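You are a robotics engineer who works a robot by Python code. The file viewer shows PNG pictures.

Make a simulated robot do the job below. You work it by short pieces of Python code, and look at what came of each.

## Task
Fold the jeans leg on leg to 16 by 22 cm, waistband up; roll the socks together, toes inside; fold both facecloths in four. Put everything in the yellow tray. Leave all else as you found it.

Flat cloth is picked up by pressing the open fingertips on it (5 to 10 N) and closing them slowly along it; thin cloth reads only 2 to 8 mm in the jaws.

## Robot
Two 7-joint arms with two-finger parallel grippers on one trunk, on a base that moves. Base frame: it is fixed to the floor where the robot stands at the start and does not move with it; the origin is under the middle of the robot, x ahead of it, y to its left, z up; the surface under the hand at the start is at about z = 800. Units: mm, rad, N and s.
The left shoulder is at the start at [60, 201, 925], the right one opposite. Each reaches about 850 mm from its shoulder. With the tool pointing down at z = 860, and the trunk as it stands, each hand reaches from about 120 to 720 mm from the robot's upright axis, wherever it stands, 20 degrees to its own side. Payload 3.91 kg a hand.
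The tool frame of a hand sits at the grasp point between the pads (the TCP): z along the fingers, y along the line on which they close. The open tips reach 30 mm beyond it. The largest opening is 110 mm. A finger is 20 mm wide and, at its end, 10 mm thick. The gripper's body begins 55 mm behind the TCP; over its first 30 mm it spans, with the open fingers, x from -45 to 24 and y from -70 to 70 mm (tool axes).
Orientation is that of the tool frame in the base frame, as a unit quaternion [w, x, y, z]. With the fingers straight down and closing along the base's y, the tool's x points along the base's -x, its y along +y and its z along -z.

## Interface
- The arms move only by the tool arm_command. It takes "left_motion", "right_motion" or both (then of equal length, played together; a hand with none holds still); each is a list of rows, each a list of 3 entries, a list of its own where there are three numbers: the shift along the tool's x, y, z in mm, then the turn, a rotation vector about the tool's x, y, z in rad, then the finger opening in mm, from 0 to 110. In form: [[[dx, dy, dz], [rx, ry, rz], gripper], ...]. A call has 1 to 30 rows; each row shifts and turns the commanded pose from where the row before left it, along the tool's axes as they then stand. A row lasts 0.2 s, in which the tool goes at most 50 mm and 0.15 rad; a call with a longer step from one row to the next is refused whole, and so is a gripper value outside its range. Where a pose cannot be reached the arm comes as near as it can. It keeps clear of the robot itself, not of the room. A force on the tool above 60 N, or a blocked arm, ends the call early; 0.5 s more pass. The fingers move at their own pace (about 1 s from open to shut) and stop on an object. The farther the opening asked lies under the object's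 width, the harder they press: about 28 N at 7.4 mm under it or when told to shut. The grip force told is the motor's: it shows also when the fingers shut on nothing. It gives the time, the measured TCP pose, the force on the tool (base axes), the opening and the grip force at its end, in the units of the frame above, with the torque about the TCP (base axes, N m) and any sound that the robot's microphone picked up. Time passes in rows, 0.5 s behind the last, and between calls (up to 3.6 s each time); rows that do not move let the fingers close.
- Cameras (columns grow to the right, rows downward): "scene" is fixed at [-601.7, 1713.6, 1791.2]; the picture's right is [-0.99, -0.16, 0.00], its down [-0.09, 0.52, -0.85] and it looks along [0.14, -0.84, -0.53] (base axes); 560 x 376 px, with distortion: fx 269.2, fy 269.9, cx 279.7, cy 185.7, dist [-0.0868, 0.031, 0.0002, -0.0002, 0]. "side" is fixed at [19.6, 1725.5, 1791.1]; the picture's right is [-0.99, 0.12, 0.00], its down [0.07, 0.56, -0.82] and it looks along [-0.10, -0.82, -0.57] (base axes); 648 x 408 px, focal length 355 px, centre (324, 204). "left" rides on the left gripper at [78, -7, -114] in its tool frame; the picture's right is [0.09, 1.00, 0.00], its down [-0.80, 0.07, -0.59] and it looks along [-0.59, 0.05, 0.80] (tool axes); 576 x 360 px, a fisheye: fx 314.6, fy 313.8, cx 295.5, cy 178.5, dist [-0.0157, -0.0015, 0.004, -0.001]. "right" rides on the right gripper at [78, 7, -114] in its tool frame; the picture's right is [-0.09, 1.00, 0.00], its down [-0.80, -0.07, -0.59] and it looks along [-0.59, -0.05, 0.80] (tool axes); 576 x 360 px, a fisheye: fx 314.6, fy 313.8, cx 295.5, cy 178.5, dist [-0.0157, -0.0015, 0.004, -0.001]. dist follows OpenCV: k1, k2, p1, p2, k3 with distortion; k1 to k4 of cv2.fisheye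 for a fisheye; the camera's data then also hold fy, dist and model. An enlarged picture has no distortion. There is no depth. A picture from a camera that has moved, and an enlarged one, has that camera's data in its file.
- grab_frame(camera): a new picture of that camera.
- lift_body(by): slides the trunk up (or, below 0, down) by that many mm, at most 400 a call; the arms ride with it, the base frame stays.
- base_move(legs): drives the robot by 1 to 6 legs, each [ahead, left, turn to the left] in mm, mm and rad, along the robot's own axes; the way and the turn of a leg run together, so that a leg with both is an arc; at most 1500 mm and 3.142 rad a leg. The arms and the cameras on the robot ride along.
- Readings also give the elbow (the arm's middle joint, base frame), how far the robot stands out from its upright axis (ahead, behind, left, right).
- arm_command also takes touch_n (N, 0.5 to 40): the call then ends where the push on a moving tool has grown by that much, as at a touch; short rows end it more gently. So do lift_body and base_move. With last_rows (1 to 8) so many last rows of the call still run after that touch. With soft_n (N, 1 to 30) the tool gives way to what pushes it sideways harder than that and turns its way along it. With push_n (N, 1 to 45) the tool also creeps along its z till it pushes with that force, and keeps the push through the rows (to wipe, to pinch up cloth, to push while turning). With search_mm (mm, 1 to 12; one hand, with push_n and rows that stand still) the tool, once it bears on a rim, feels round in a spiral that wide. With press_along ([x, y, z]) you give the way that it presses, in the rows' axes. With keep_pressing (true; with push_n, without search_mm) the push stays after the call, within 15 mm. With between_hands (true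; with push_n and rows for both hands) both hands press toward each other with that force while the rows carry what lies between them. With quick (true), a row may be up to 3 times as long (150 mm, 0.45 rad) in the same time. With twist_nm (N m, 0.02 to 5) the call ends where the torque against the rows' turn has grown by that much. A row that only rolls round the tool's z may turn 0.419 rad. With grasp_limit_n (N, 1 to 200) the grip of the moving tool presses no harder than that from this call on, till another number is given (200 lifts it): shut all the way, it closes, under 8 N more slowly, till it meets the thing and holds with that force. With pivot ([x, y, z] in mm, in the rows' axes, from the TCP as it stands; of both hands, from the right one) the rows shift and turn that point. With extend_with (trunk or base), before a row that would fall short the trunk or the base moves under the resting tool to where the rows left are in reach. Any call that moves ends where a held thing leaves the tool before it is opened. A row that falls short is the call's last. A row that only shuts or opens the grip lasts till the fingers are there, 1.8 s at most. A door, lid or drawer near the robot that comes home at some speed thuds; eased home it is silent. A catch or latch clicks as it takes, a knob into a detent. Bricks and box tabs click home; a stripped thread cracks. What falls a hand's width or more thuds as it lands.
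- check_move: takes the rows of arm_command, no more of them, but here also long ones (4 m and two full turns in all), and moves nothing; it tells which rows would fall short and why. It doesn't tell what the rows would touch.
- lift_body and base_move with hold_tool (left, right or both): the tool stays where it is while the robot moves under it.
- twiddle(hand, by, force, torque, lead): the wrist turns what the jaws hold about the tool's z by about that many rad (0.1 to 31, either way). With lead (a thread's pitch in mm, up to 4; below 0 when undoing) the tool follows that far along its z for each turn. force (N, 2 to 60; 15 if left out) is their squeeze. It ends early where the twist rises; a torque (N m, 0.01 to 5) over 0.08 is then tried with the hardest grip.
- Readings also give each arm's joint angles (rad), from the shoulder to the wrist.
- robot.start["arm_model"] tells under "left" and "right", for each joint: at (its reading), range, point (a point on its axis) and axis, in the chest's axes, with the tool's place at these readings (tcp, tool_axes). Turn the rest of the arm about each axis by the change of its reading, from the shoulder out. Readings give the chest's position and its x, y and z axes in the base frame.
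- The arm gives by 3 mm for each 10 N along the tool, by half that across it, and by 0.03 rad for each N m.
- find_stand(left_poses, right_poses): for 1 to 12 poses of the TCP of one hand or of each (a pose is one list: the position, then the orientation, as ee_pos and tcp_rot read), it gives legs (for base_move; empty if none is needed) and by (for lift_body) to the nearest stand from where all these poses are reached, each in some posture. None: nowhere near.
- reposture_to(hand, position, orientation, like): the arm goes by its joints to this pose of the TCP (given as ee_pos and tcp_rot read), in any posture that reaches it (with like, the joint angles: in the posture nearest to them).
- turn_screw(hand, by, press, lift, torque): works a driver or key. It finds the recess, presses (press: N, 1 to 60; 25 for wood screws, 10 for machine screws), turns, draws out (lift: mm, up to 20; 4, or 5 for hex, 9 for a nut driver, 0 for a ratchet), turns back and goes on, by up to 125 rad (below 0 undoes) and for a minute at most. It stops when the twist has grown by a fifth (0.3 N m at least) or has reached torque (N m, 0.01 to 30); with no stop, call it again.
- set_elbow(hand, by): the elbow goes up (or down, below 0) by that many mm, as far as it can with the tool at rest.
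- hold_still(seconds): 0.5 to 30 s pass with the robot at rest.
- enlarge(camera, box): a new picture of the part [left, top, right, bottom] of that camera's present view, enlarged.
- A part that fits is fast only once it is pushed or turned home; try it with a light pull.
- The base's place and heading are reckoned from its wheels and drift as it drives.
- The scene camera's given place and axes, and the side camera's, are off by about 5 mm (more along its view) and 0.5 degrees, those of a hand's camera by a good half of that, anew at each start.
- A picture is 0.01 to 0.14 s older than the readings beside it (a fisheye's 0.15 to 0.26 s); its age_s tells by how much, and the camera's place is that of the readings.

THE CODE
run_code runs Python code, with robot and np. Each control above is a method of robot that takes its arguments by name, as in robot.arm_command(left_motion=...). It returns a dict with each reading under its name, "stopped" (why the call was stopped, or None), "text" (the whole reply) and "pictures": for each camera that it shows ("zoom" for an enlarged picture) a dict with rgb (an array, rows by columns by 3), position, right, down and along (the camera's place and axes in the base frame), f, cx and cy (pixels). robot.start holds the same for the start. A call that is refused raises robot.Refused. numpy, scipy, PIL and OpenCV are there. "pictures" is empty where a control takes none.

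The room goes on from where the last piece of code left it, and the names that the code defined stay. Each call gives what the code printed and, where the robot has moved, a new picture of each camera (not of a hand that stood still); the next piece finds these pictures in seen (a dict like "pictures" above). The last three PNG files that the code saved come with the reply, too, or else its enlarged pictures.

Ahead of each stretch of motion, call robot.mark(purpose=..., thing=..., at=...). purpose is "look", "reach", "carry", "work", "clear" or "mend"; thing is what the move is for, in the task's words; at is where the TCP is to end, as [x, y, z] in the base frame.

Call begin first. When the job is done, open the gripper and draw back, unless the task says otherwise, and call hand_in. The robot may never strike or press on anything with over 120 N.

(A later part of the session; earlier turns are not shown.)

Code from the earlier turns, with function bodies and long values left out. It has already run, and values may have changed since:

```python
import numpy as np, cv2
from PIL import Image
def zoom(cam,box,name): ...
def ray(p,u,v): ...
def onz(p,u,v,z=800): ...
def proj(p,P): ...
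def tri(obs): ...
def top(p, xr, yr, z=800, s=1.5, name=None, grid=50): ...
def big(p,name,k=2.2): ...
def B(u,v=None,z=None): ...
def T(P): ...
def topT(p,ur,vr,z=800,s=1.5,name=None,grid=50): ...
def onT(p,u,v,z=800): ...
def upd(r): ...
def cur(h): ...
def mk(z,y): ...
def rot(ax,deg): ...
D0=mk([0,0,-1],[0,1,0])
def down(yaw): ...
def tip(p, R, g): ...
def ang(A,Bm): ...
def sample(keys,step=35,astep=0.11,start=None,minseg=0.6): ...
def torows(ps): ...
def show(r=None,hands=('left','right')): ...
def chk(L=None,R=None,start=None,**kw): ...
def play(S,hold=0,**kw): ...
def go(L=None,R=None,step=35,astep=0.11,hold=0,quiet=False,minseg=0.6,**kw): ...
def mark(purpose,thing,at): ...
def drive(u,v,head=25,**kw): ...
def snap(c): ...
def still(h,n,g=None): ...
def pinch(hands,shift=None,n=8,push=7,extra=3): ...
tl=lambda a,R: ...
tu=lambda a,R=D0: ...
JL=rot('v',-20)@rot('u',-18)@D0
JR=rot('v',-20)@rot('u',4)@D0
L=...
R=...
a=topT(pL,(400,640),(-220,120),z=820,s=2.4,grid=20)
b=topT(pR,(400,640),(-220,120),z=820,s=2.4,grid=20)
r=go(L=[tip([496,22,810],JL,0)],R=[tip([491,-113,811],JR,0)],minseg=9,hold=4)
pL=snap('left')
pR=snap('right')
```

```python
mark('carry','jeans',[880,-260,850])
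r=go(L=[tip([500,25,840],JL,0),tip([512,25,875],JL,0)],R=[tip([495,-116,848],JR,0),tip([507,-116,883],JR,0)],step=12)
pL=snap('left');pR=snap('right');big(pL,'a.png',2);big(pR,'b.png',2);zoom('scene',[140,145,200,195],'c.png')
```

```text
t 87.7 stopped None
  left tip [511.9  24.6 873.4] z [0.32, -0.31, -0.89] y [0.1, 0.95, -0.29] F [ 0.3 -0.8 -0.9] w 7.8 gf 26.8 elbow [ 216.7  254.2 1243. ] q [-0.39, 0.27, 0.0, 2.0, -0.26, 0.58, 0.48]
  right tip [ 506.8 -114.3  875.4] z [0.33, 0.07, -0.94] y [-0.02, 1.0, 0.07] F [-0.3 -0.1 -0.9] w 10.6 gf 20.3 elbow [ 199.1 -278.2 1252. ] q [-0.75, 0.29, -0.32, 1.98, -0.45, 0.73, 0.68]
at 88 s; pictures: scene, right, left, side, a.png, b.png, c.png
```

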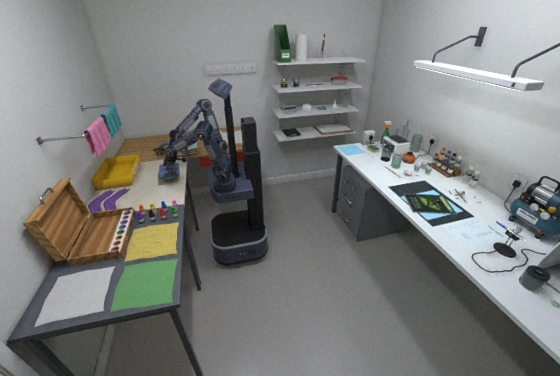

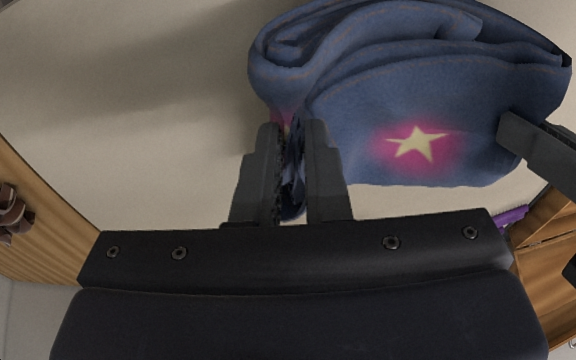

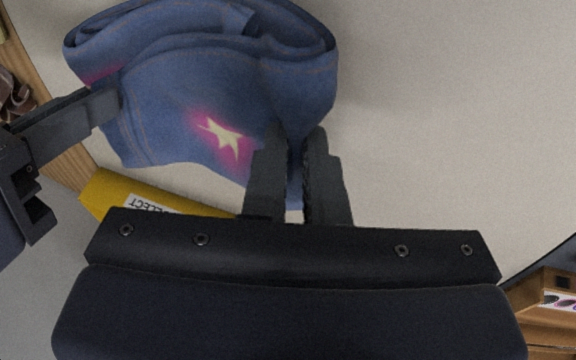

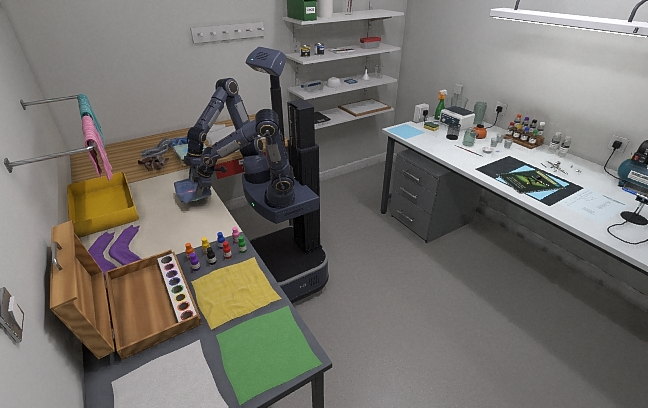

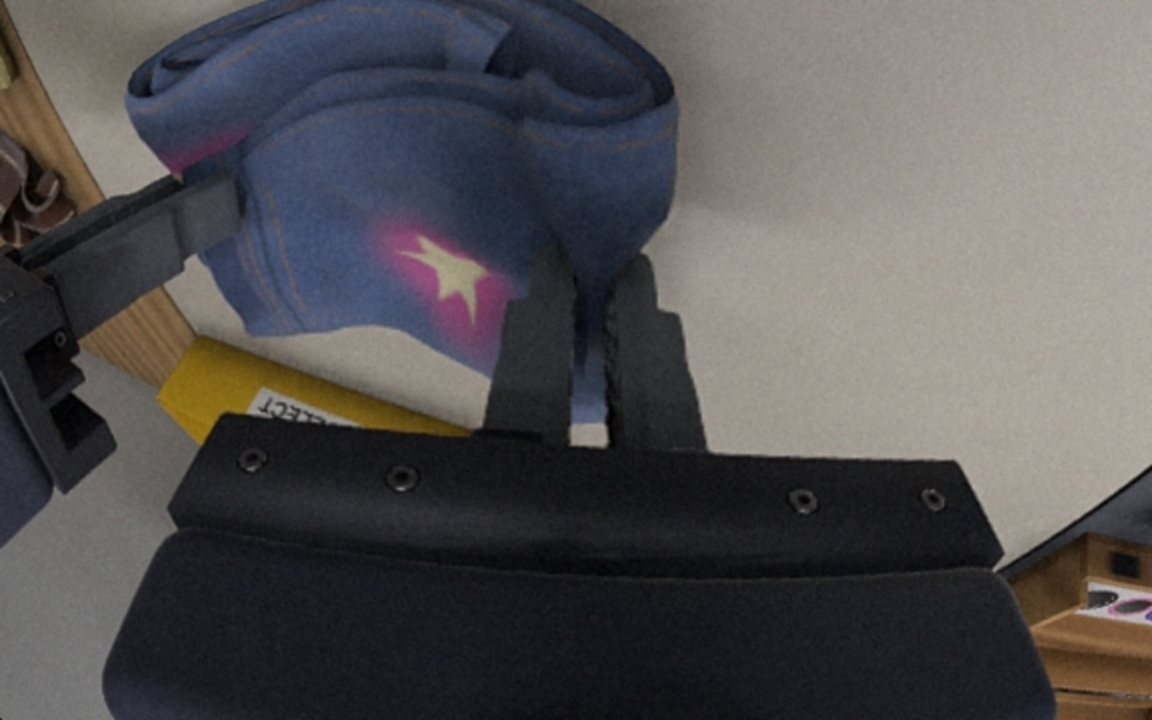

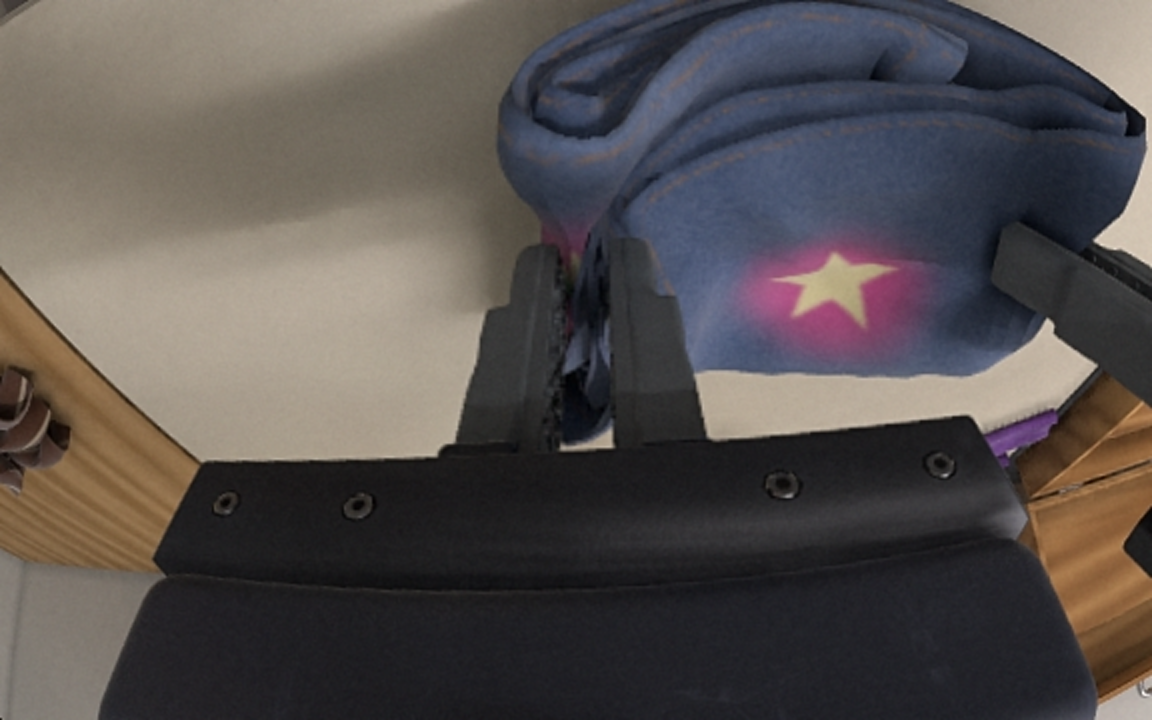

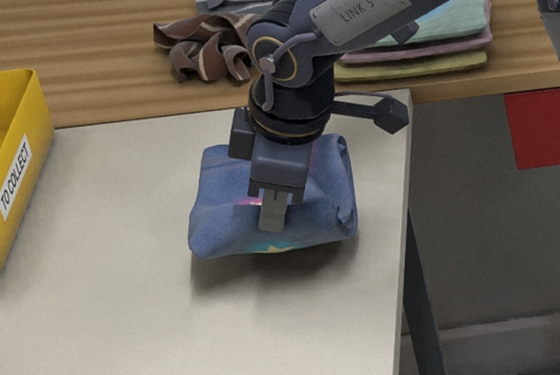

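```python
r=drive(232,-68)
f=lambda a,R: rot('v',-a)@R
L0=rot('u',-18)@D0;R0=rot('u',4)@D0
pl=cur('left');pr=cur('right')
Lk=[tip([690,-45,925],f(28,L0),0),tip([760,-130,942],f(35,L0),0),tip([868,-180,940],f(36,L0),0)]
Rk=[tip([686,-195,927],f(28,R0),0),tip([756,-282,944],f(35,R0),0),tip([864,-332,942],f(36,R0),0)]
chk(L=Lk+[tip([884,-180,835],f(21,L0),0)],R=Rk+[tip([880,-332,837],f(21,R0),0)])
```

```text
base [236.2 -71.3   0. ] 24.92366408819081
t 89.8 stopped None
  left tip [675.6 -16.9 872.7] z [0.32, -0.31, -0.89] y [0.1, 0.95, -0.29] F [ 0.2 -0.8 -0.9] w 7.8 gf 26.8 elbow [ 378.1  209.9 1242. ] q [-0.39, 0.27, 0.0, 2.01, -0.26, 0.58, 0.48]
  right tip [ 671.6 -155.9  874.7] z [0.33, 0.07, -0.94] y [-0.03, 1.0, 0.07] F [-0.2 -0.  -0.4] w 10.6 gf 20.4 elbow [ 365.3 -321.5 1252. ] q [-0.75, 0.29, -0.32, 1.98, -0.45, 0.73, 0.68]
12 rows: every row is in reach
at 90 s; pictures: scene, right, left, side
```

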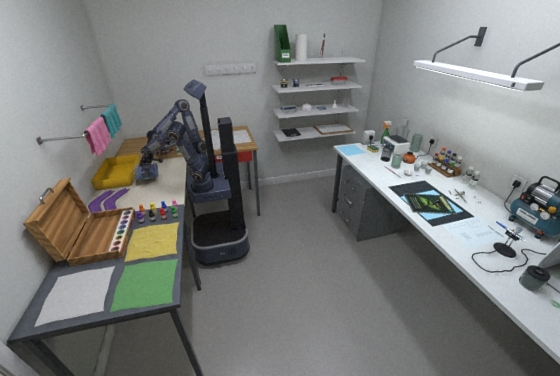

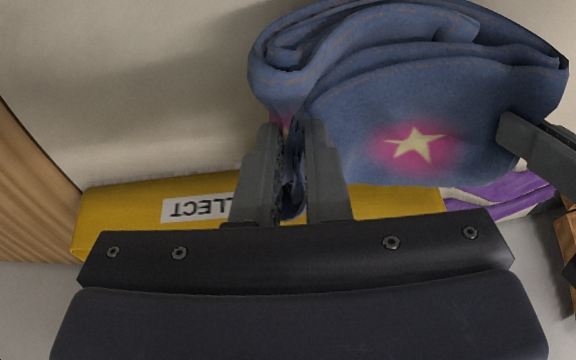

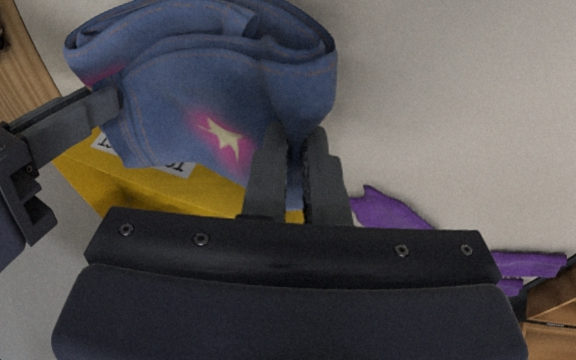

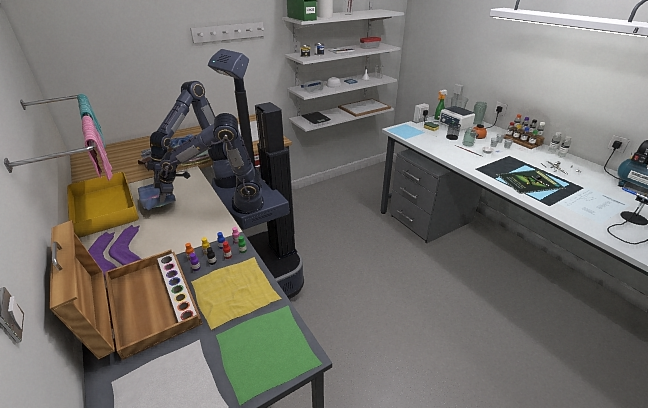

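```python
pR=snap('right');pL=snap('left');big(pR,'a.png',2.2)
def onU(p,a,b,u):
    o,d=ray(p,a,b);o=T(o);d=T(d);return o+d*(u-o[0])/d[0]
def onV(p,a,b,v):
    o,d=ray(p,a,b);o=T(o);d=T(d);return o+d*(v-o[1])/d[1]
print('bottom right',onT(pR,84,190,800),'bottom mid',onT(pR,200,178,800),'bottom left',onT(pR,440,186,800),'table edge',onT(pR,40,150,800))
print('rim right',onU(pR,70,252,792))
topT(pR,(650,900),(-460,60),z=800,s=2,grid=20,name='b.png')
```

```text
bottom right [ 798.2 -403.7  800. ] bottom mid [ 801.9 -253.8  800. ] bottom left [873.7  26.8 800. ] table edge [ 720.1 -413.7  800. ]
rim right [ 792.  -396.   881.1]
at 90 s; pictures: a.png, b.png
```

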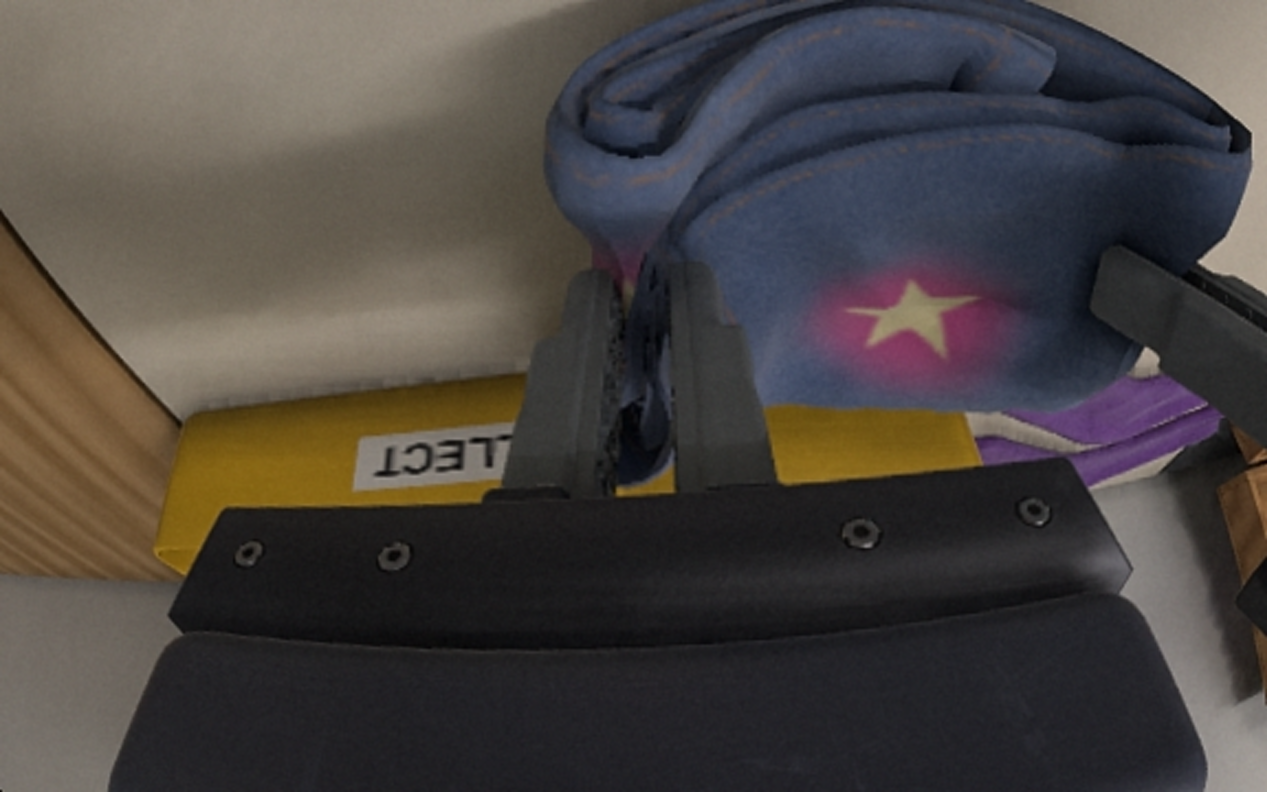

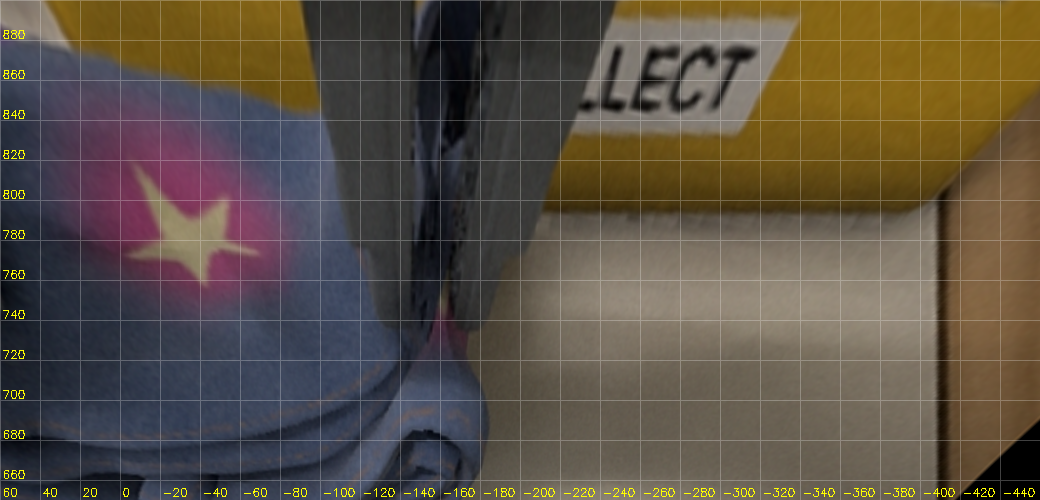

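```python
Lk=[tip([684,-40,922],f(28,L0),0),tip([745,-125,946],f(35,L0),0),tip([872,-175,946],f(36,L0),0)]
Rk=[tip([680,-188,924],f(28,R0),0),tip([741,-277,948],f(35,R0),0),tip([868,-327,948],f(36,R0),0)]
r=go(L=Lk,R=Rk,step=24)
zoom('side',[55,120,200,240],'a.png');zoom('scene',[80,110,180,200],'b.png')
```

```text
t 93.0 stopped None
  left tip [ 871.9 -177.   946.4] z [0.56, -0.31, -0.77] y [0.18, 0.95, -0.25] F [ 0.2 -3.6 -1.2] w 7.8 gf 26.6 elbow [ 500.4   88.8 1190. ] q [-0.56, 0.8, 0.03, 1.18, -0.5, 0.69, 0.68]
  right tip [ 868.5 -327.7  947.7] z [0.59, 0.07, -0.81] y [-0.05, 1.0, 0.06] F [-0.2  1.7 -0.6] w 10.6 gf 21.6 elbow [ 428.6 -344.4 1227. ] q [-0.27, 0.42, -0.35, 1.44, -0.1, 0.66, -0.09]
at 93 s; pictures: scene, right, left, side, a.png, b.png
```

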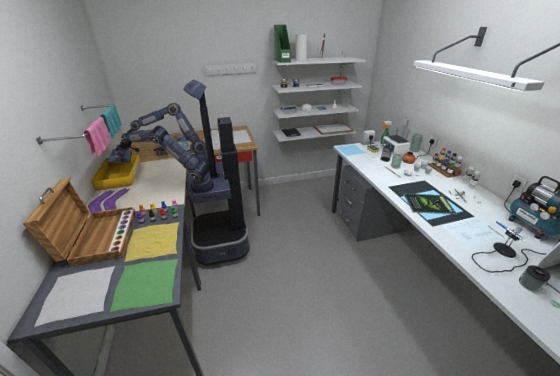

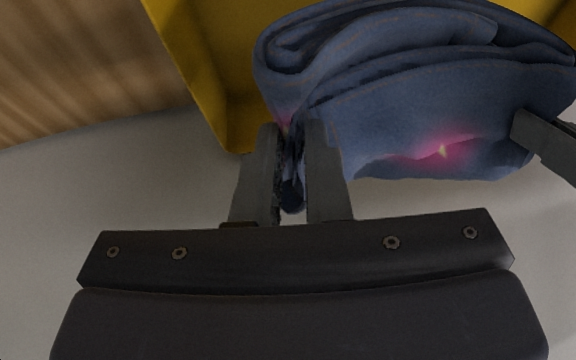

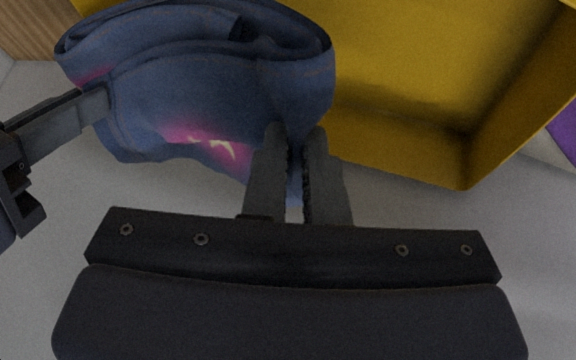

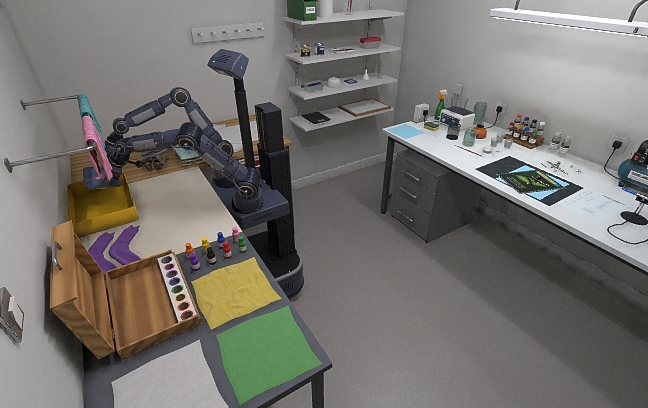

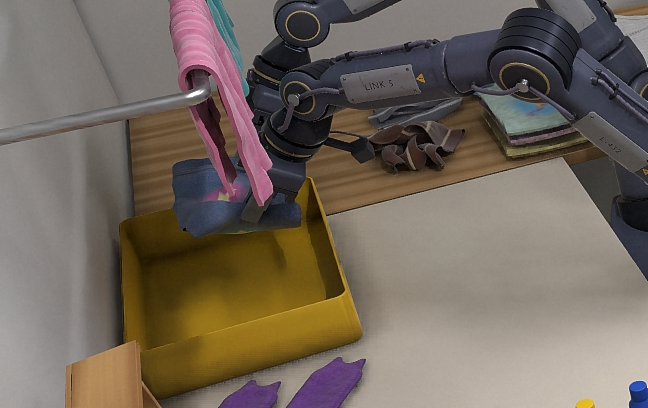

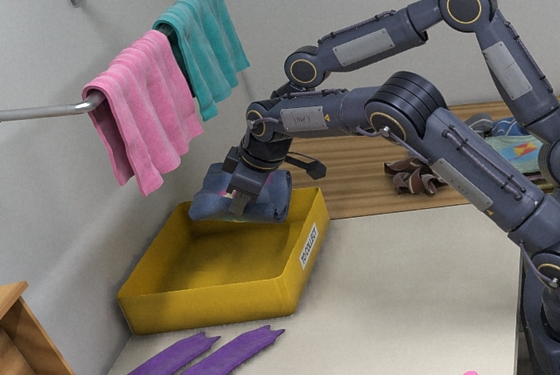

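```python
Lk=[tip([888,-177,900],f(28,L0),0),tip([893,-178,855],f(22,L0),0),tip([892,-179,826],f(20,L0),0)]
Rk=[tip([884,-326,902],f(28,R0),0),tip([889,-326,858],f(22,R0),0),tip([888,-326,829],f(20,R0),0)]
r=go(L=Lk,R=Rk,step=16)
zoom('side',[55,140,165,240],'a.png');pR=snap('right');big(pR,'b.png',2)
```

```text
t 95.7 stopped None
  left tip [ 892.3 -177.1  826.3] z [0.33, -0.31, -0.89] y [0.11, 0.95, -0.29] F [ 0.2 -1.4  0.7] w 7.8 gf 26.8 elbow [ 568.    72.8 1116. ] q [-0.41, 1.08, 0.12, 0.95, -0.36, 0.85, 0.53]
  right tip [ 886.8 -326.2  830. ] z [0.35, 0.07, -0.94] y [-0.02, 1.0, 0.06] F [-0.2 -0.6  2.1] w 10.6 gf 21.1 elbow [ 515.9 -329.9 1174. ] q [-0.14, 0.72, -0.32, 1.25, -0.04, 0.82, -0.11]
at 96 s; pictures: scene, right, left, side, a.png, b.png
```

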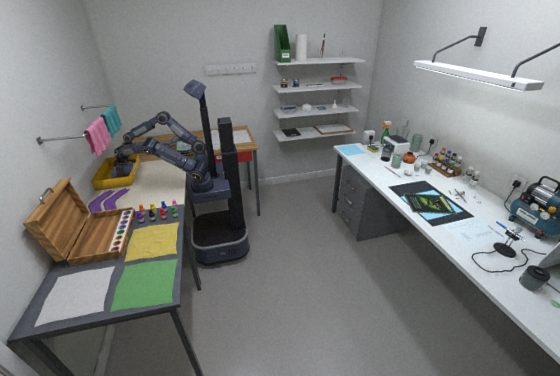

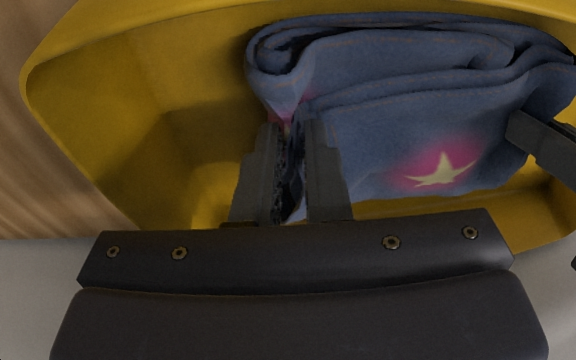

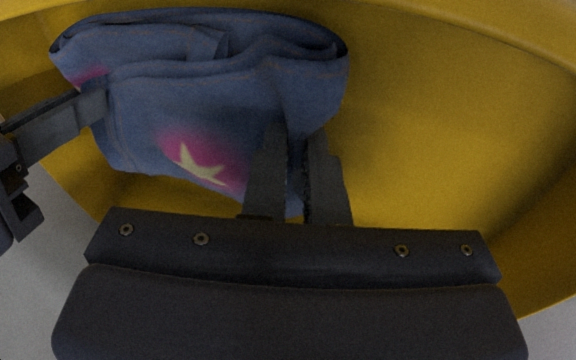

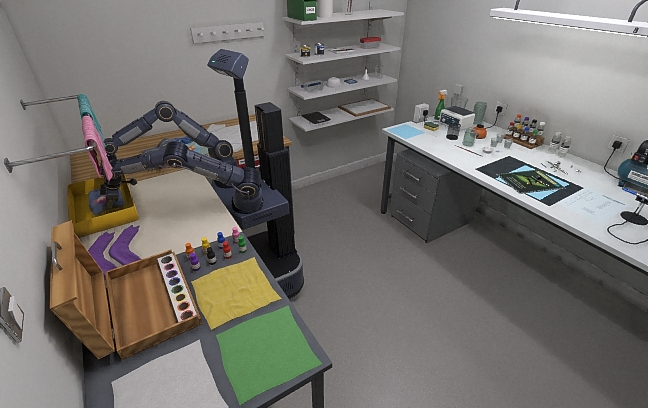

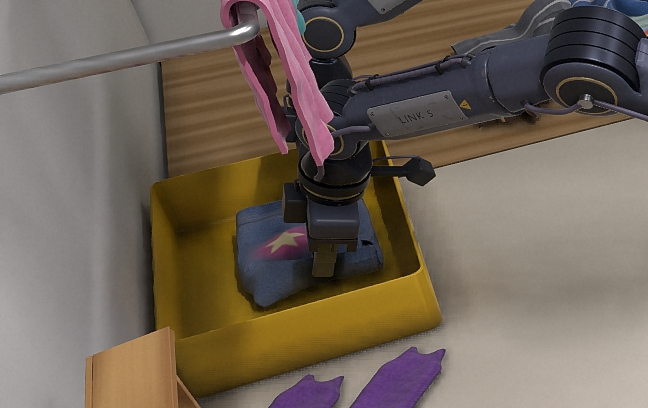

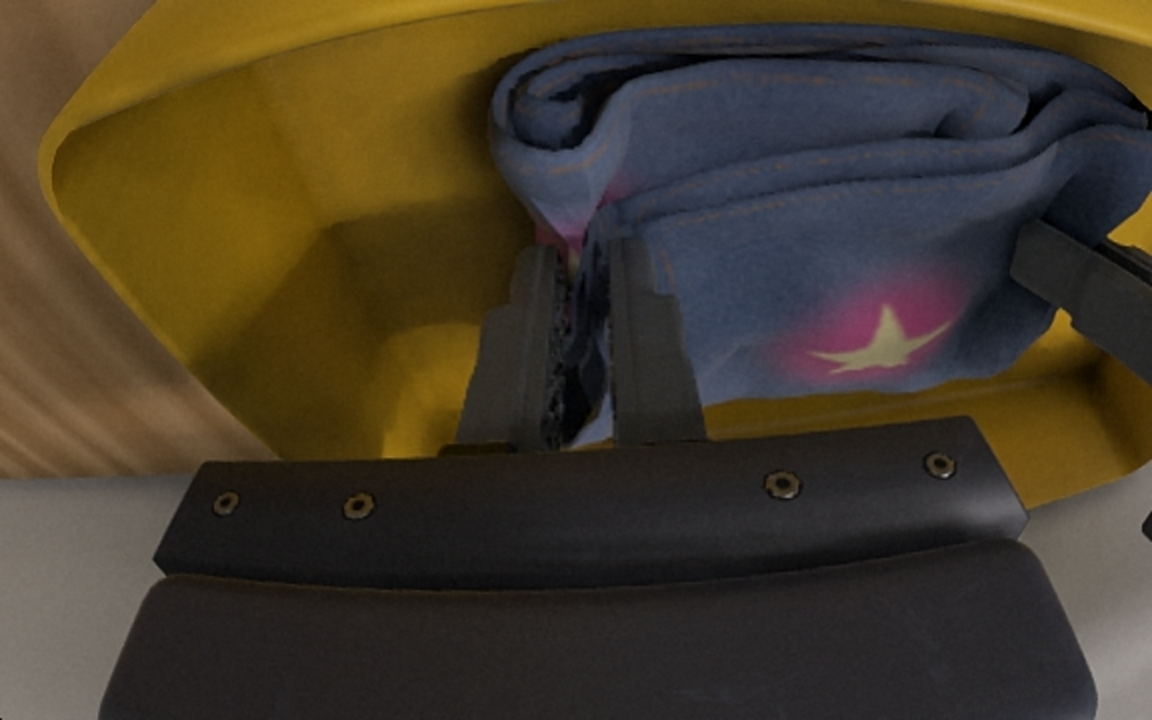

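```python
mark('clear','jeans',[850,-250,930])
Lk=[tip([892,-162,833],f(20,L0),40),tip([890,-148,846],f(21,L0),44),tip([878,-140,880],f(25,L0),44),tip([860,-130,915],f(30,L0),44)]
Rk=[tip([887,-343,833],f(20,R0),40),tip([886,-350,846],f(21,R0),42),tip([874,-348,882],f(25,R0),42),tip([856,-345,917],f(30,R0),42)]
r=go(L=Lk,R=Rk,step=[4,8,18,20])
zoom('side',[55,140,165,240],'a.png');pR=snap('right');pL=snap('left');big(pR,'b.png',2);big(pL,'c.png',2)
```

```text
t 99.1 stopped None
  left tip [ 860.  -129.   914.8] z [0.47, -0.3, -0.83] y [0.15, 0.95, -0.27] F [ 0.1 -0.2 -0.2] w 43.7 gf 0.0 elbow [ 503.1  120.6 1191. ] q [-0.44, 0.75, 0.07, 1.27, -0.42, 0.71, 0.58]
  right tip [ 856.4 -344.2  917.4] z [0.49, 0.07, -0.87] y [-0.03, 1.0, 0.06] F [-0.1 -1.1  0.3] w 40.8 gf 0.1 elbow [ 442.5 -345.4 1220. ] q [-0.22, 0.47, -0.36, 1.42, -0.06, 0.75, -0.14]
at 99 s; pictures: scene, right, left, side, a.png, b.png, c.png
```

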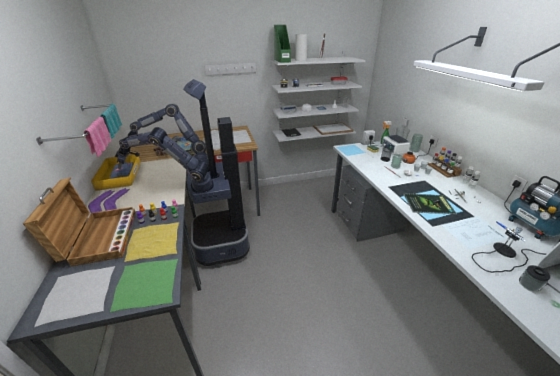

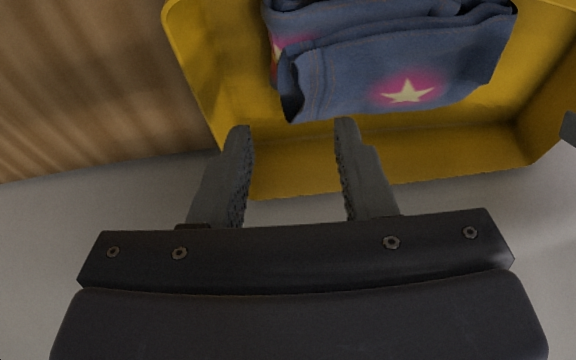

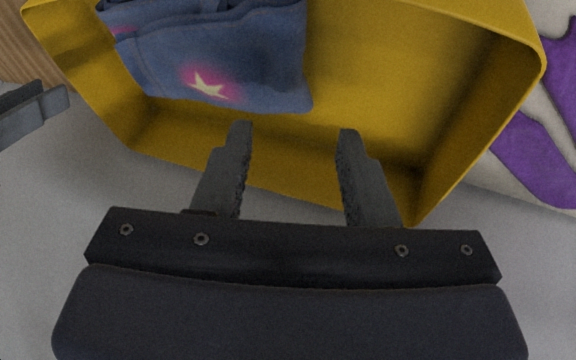

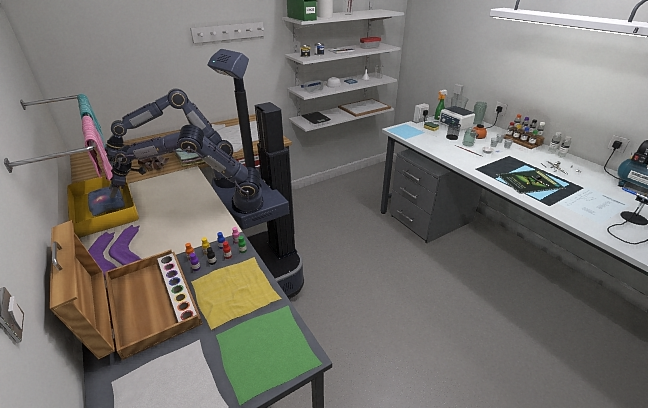

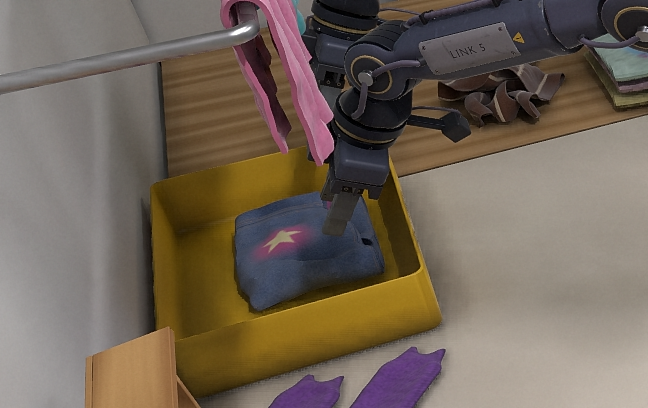

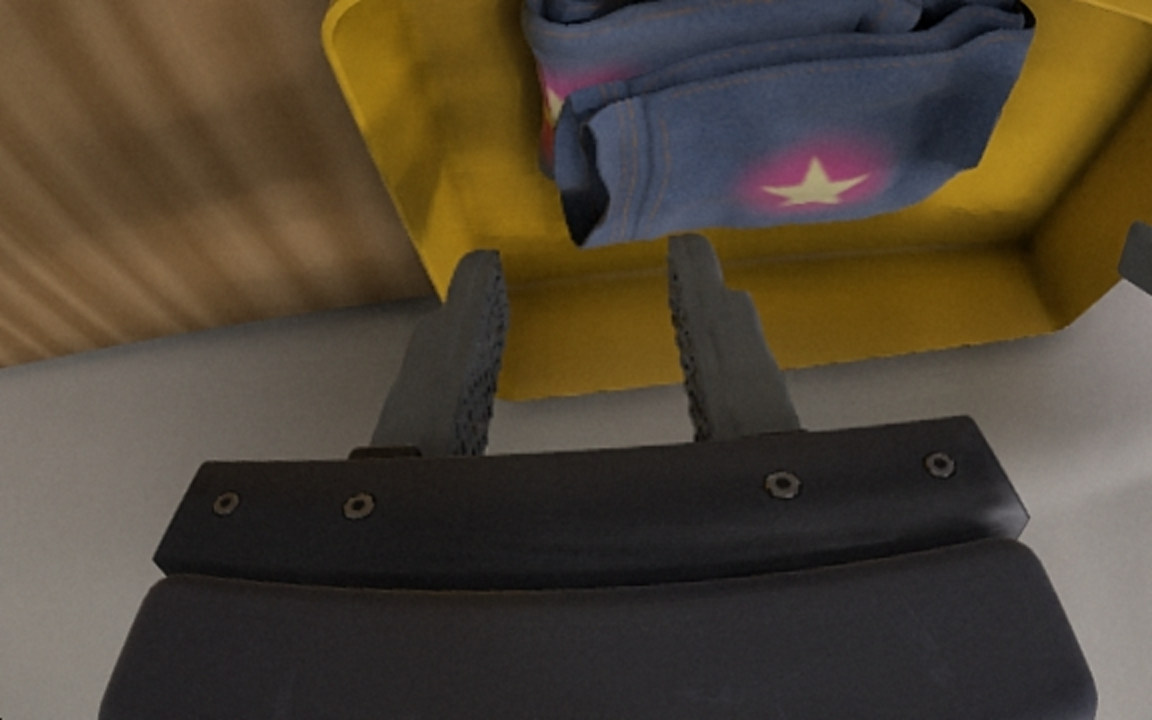

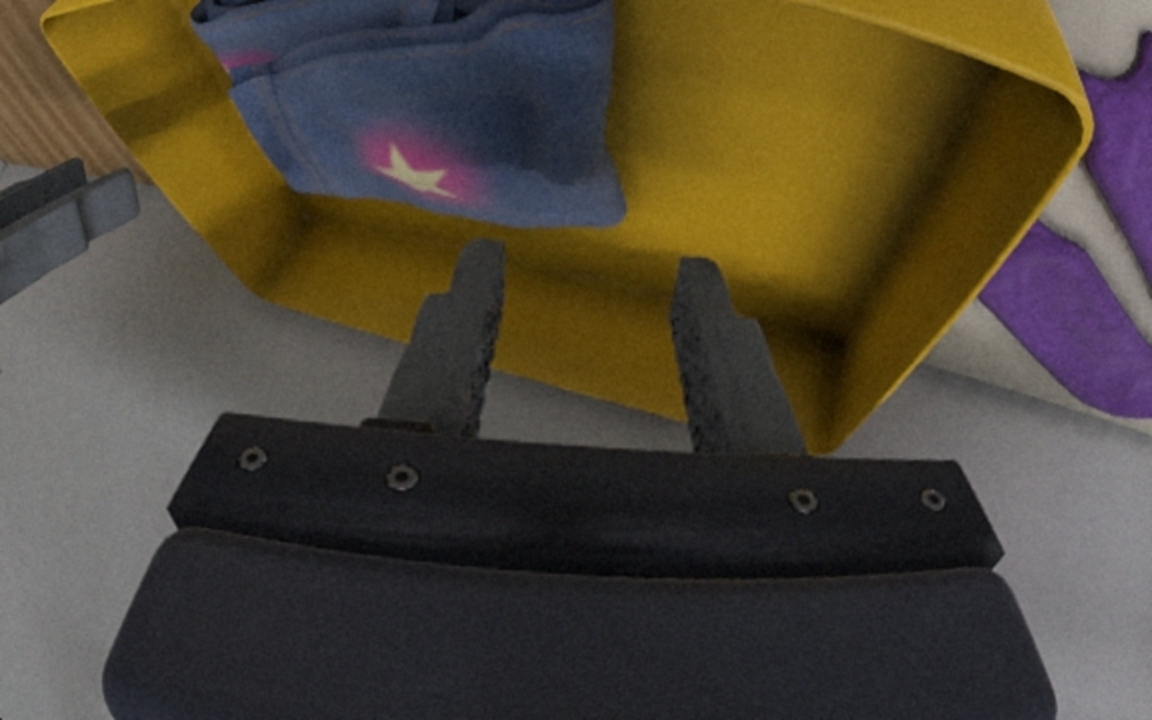

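```python
a=topT(pL,(780,1060),(-420,120),z=822,s=2.0,grid=20);b=topT(pR,(780,1060),(-420,120),z=822,s=2.0,grid=20)
Image.fromarray(np.vstack([a,b])).save('c.png');print(T(pL['position']),T(pR['position']))
print('BL rim',T(tri([(pL,412,226),(pR,532,164)])[0]),'BR rim',T(tri([(pL,130,148),(pR,250,199)])[0]),'BL floor',T(tri([(pL,419,174),(pR,515,124)])[0]),'FR rim',T(tri([(pL,21,9),(pR,162,15)])[0]))
print('FL rim',onT(pL,545,60,878))
```

```text
[722.8 -92.9 995.7] [ 717.9 -346.8 1004.8]
BL rim [1032.4  -24.8  880.7] BR rim [1043.6 -399.2  876.5] BL floor [1030.7  -27.3  818. ] FR rim [ 795.6 -401.   873.8]
FL rim [797. -21. 878.]
at 99 s; pictures: c.png
```

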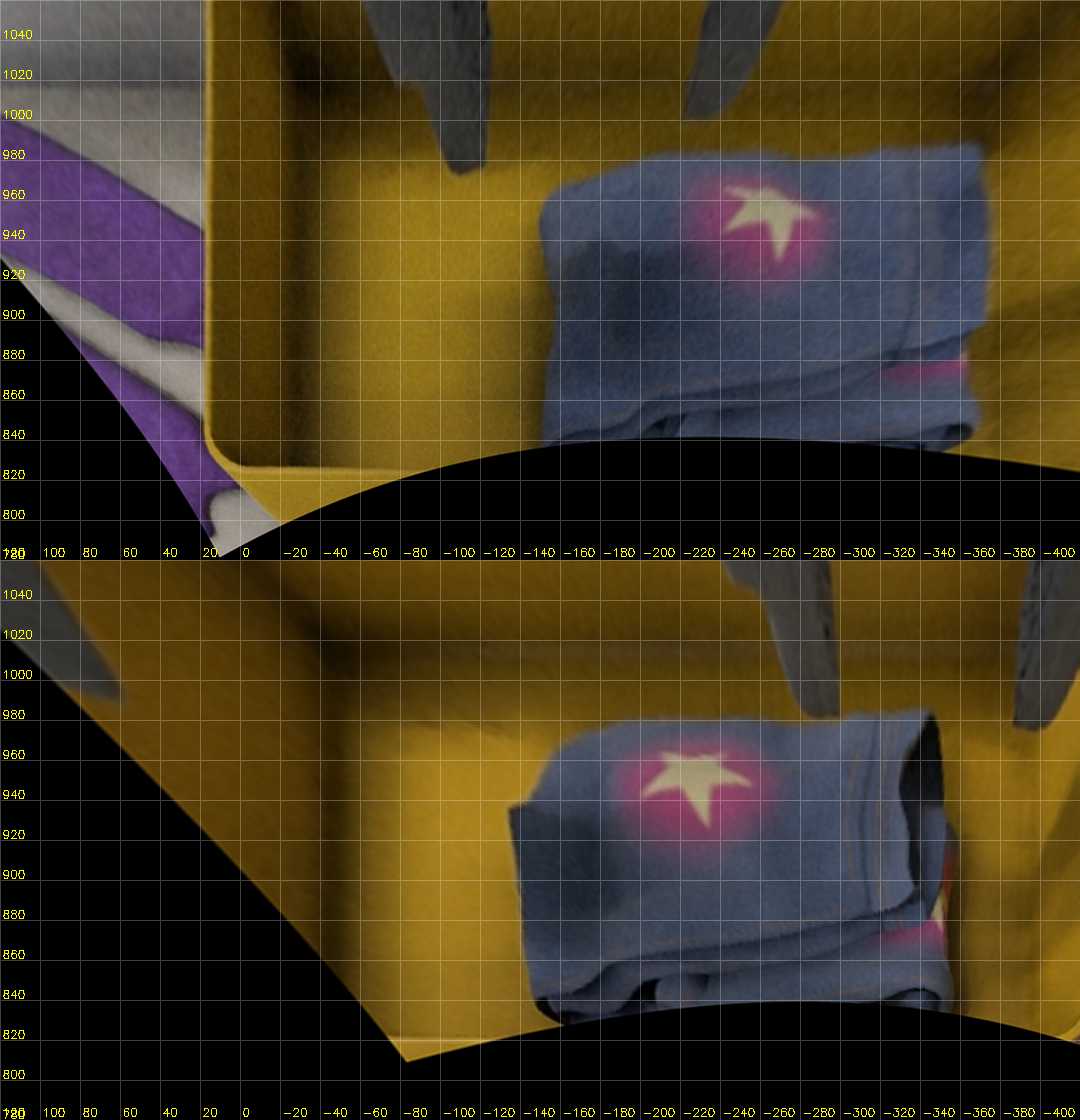

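```python
mark('work','jeans',[895,-135,858])
JD=f(20,rot('u',-6)@D0)
r=go(L=[tip([890,-152,868],JD,68),tip([900,-156,826],JD,68),tip([900,-134,826],JD,68)],step=[20,14,4])
pL=snap('left');pR=snap('right')
a=topT(pL,(780,1060),(-420,0),z=822,s=2.0,grid=20);b=topT(pR,(780,1060),(-420,0),z=822,s=2.0,grid=20)
Image.fromarray(np.vstack([a,b])).save('c.png');print(T(pL['position']),T(pR['position']))
```

```text
t 101.9 stopped None
  left tip [ 900.4 -134.8  826.5] z [0.34, -0.11, -0.93] y [0.04, 0.99, -0.1] F [ 0.1 -0.9  0.3] w 66.8 gf 0.1 elbow [ 563.4   58.3 1118. ] q [-0.46, 1.09, 0.03, 0.89, -0.47, 0.99, 0.61]
[ 776.8 -126.8  932.8] [ 718.2 -346.7 1004.8]
at 102 s; pictures: scene, left, side, c.png
```

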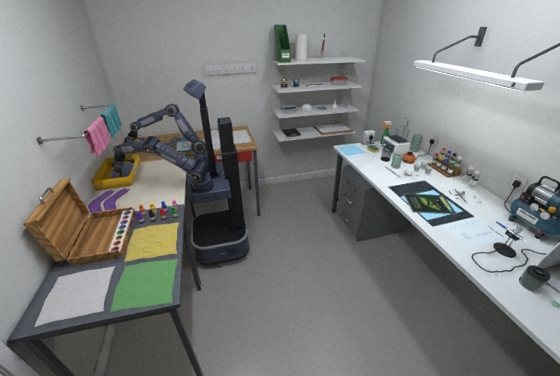

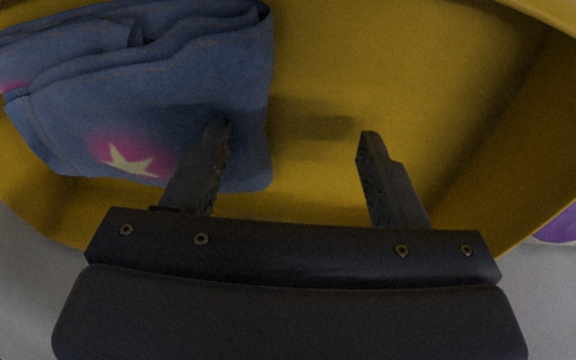

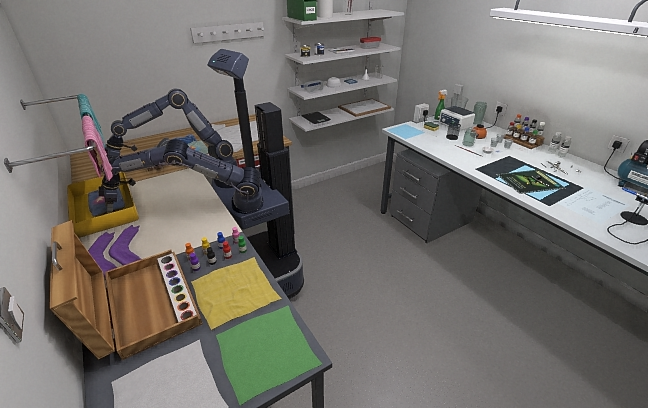

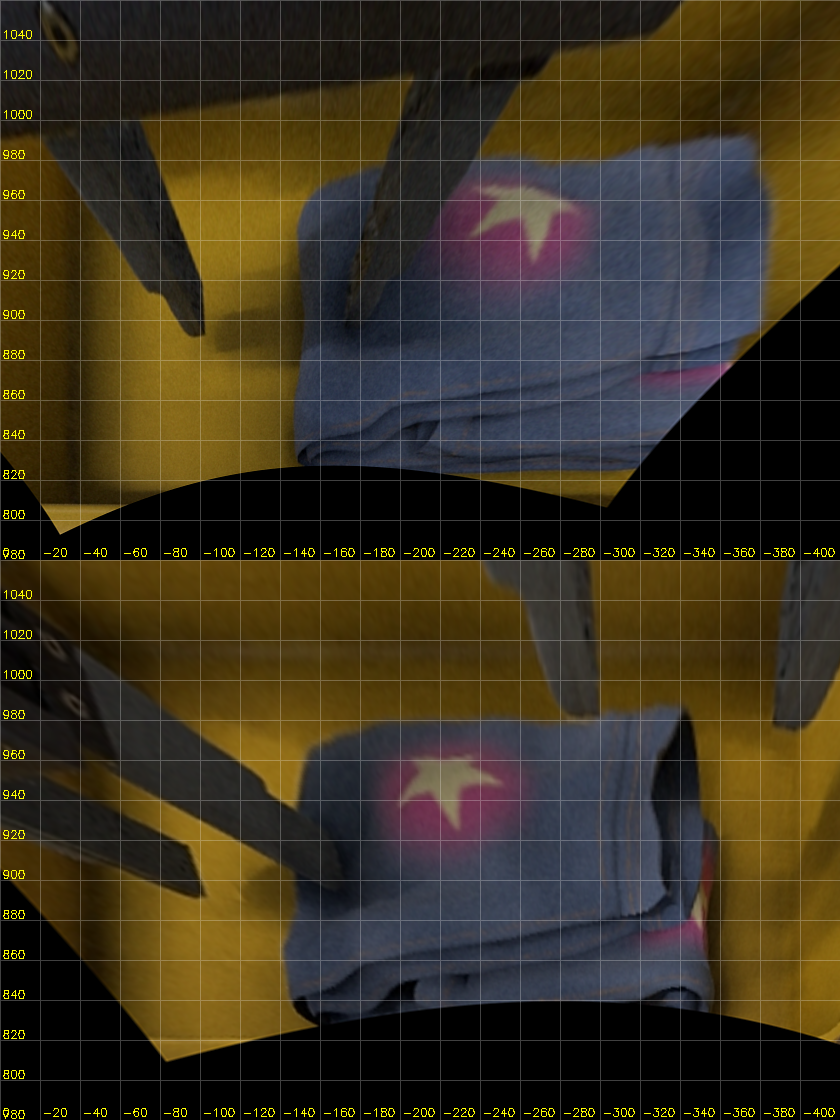

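```python
r=go(L=[tip([900,-136,815],JD,68),tip([900,-118,815],JD,68)],step=[4,3.5])
pL=snap('left');pR=snap('right')
a=topT(pL,(780,1060),(-420,0),z=820,s=2.0,grid=20);b=topT(pR,(780,1060),(-420,0),z=822,s=2.0,grid=20)
Image.fromarray(np.vstack([a,b])).save('c.png');print(T(pL['position']),T(pR['position']))
```

```text
t 104.9 stopped None
  left tip [ 900.2 -117.9  816. ] z [0.35, -0.11, -0.93] y [0.03, 0.99, -0.1] F [-0.  -1.4  1.8] w 67.0 gf 0.6 elbow [ 563.1   69.5 1122. ] q [-0.43, 1.06, 0.02, 0.95, -0.46, 0.94, 0.61]
[ 776.4 -110.6  922.1] [ 718.2 -346.6 1004.8]
at 105 s; pictures: scene, left, side, c.png
```

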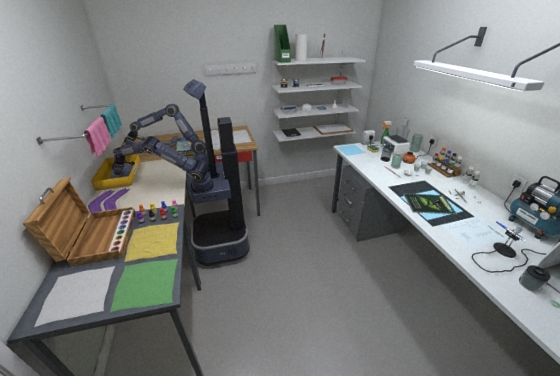

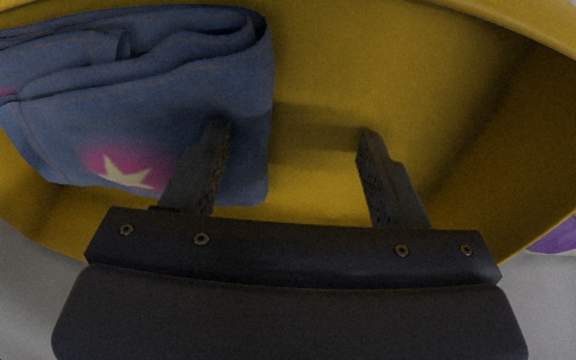

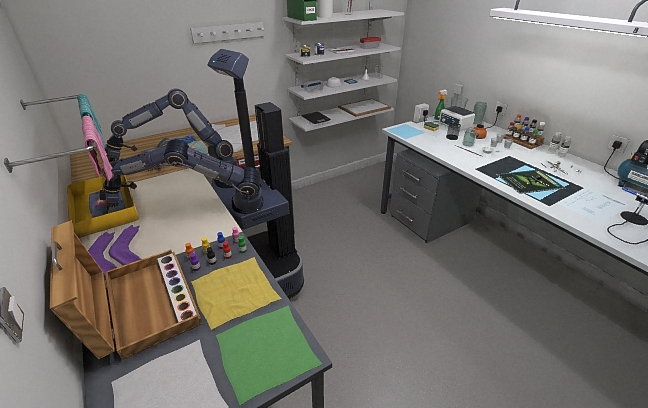

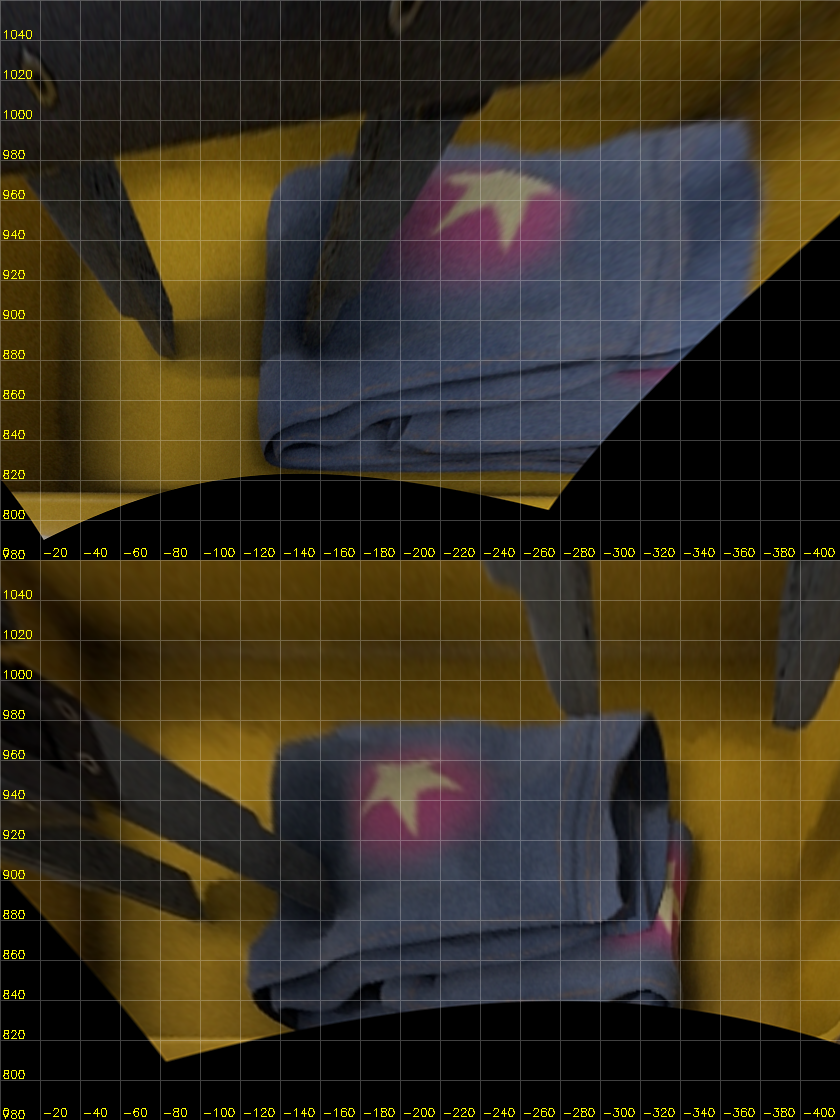

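```python
mark('carry','jeans',[890,-152,843])
JV=f(20,D0)
r=go(L=[tip([895,-116,850],f(20,rot('u',-3)@D0),44),tip([897,-101,842],JV,16),tip([902,-100,815],JV,16),tip([902,-154,815],JV,16)],step=[14,10,12,7],minseg=2)
pL=snap('left');pR=snap('right')
a=topT(pL,(780,1060),(-420,0),z=822,s=2.0,grid=20);b=topT(pR,(780,1060),(-420,0),z=822,s=2.0,grid=20)
Image.fromarray(np.vstack([a,b])).save('c.png');print(T(pL['position']),T(pR['position']))
```

```text
t 108.5 stopped None
  left tip [ 901.3 -154.2  813.7] z [0.34, 0.0, -0.94] y [-0.0, 1.0, 0.0] F [0.3 0.5 0.2] w 15.8 gf 0.0 elbow [ 565.9   18.6 1094. ] q [-0.54, 1.21, -0.04, 0.74, -0.49, 1.11, 0.67]
[ 778.6 -162.5  921. ] [ 718.2 -346.6 1004.8]
at 109 s; pictures: scene, left, side, c.png
```

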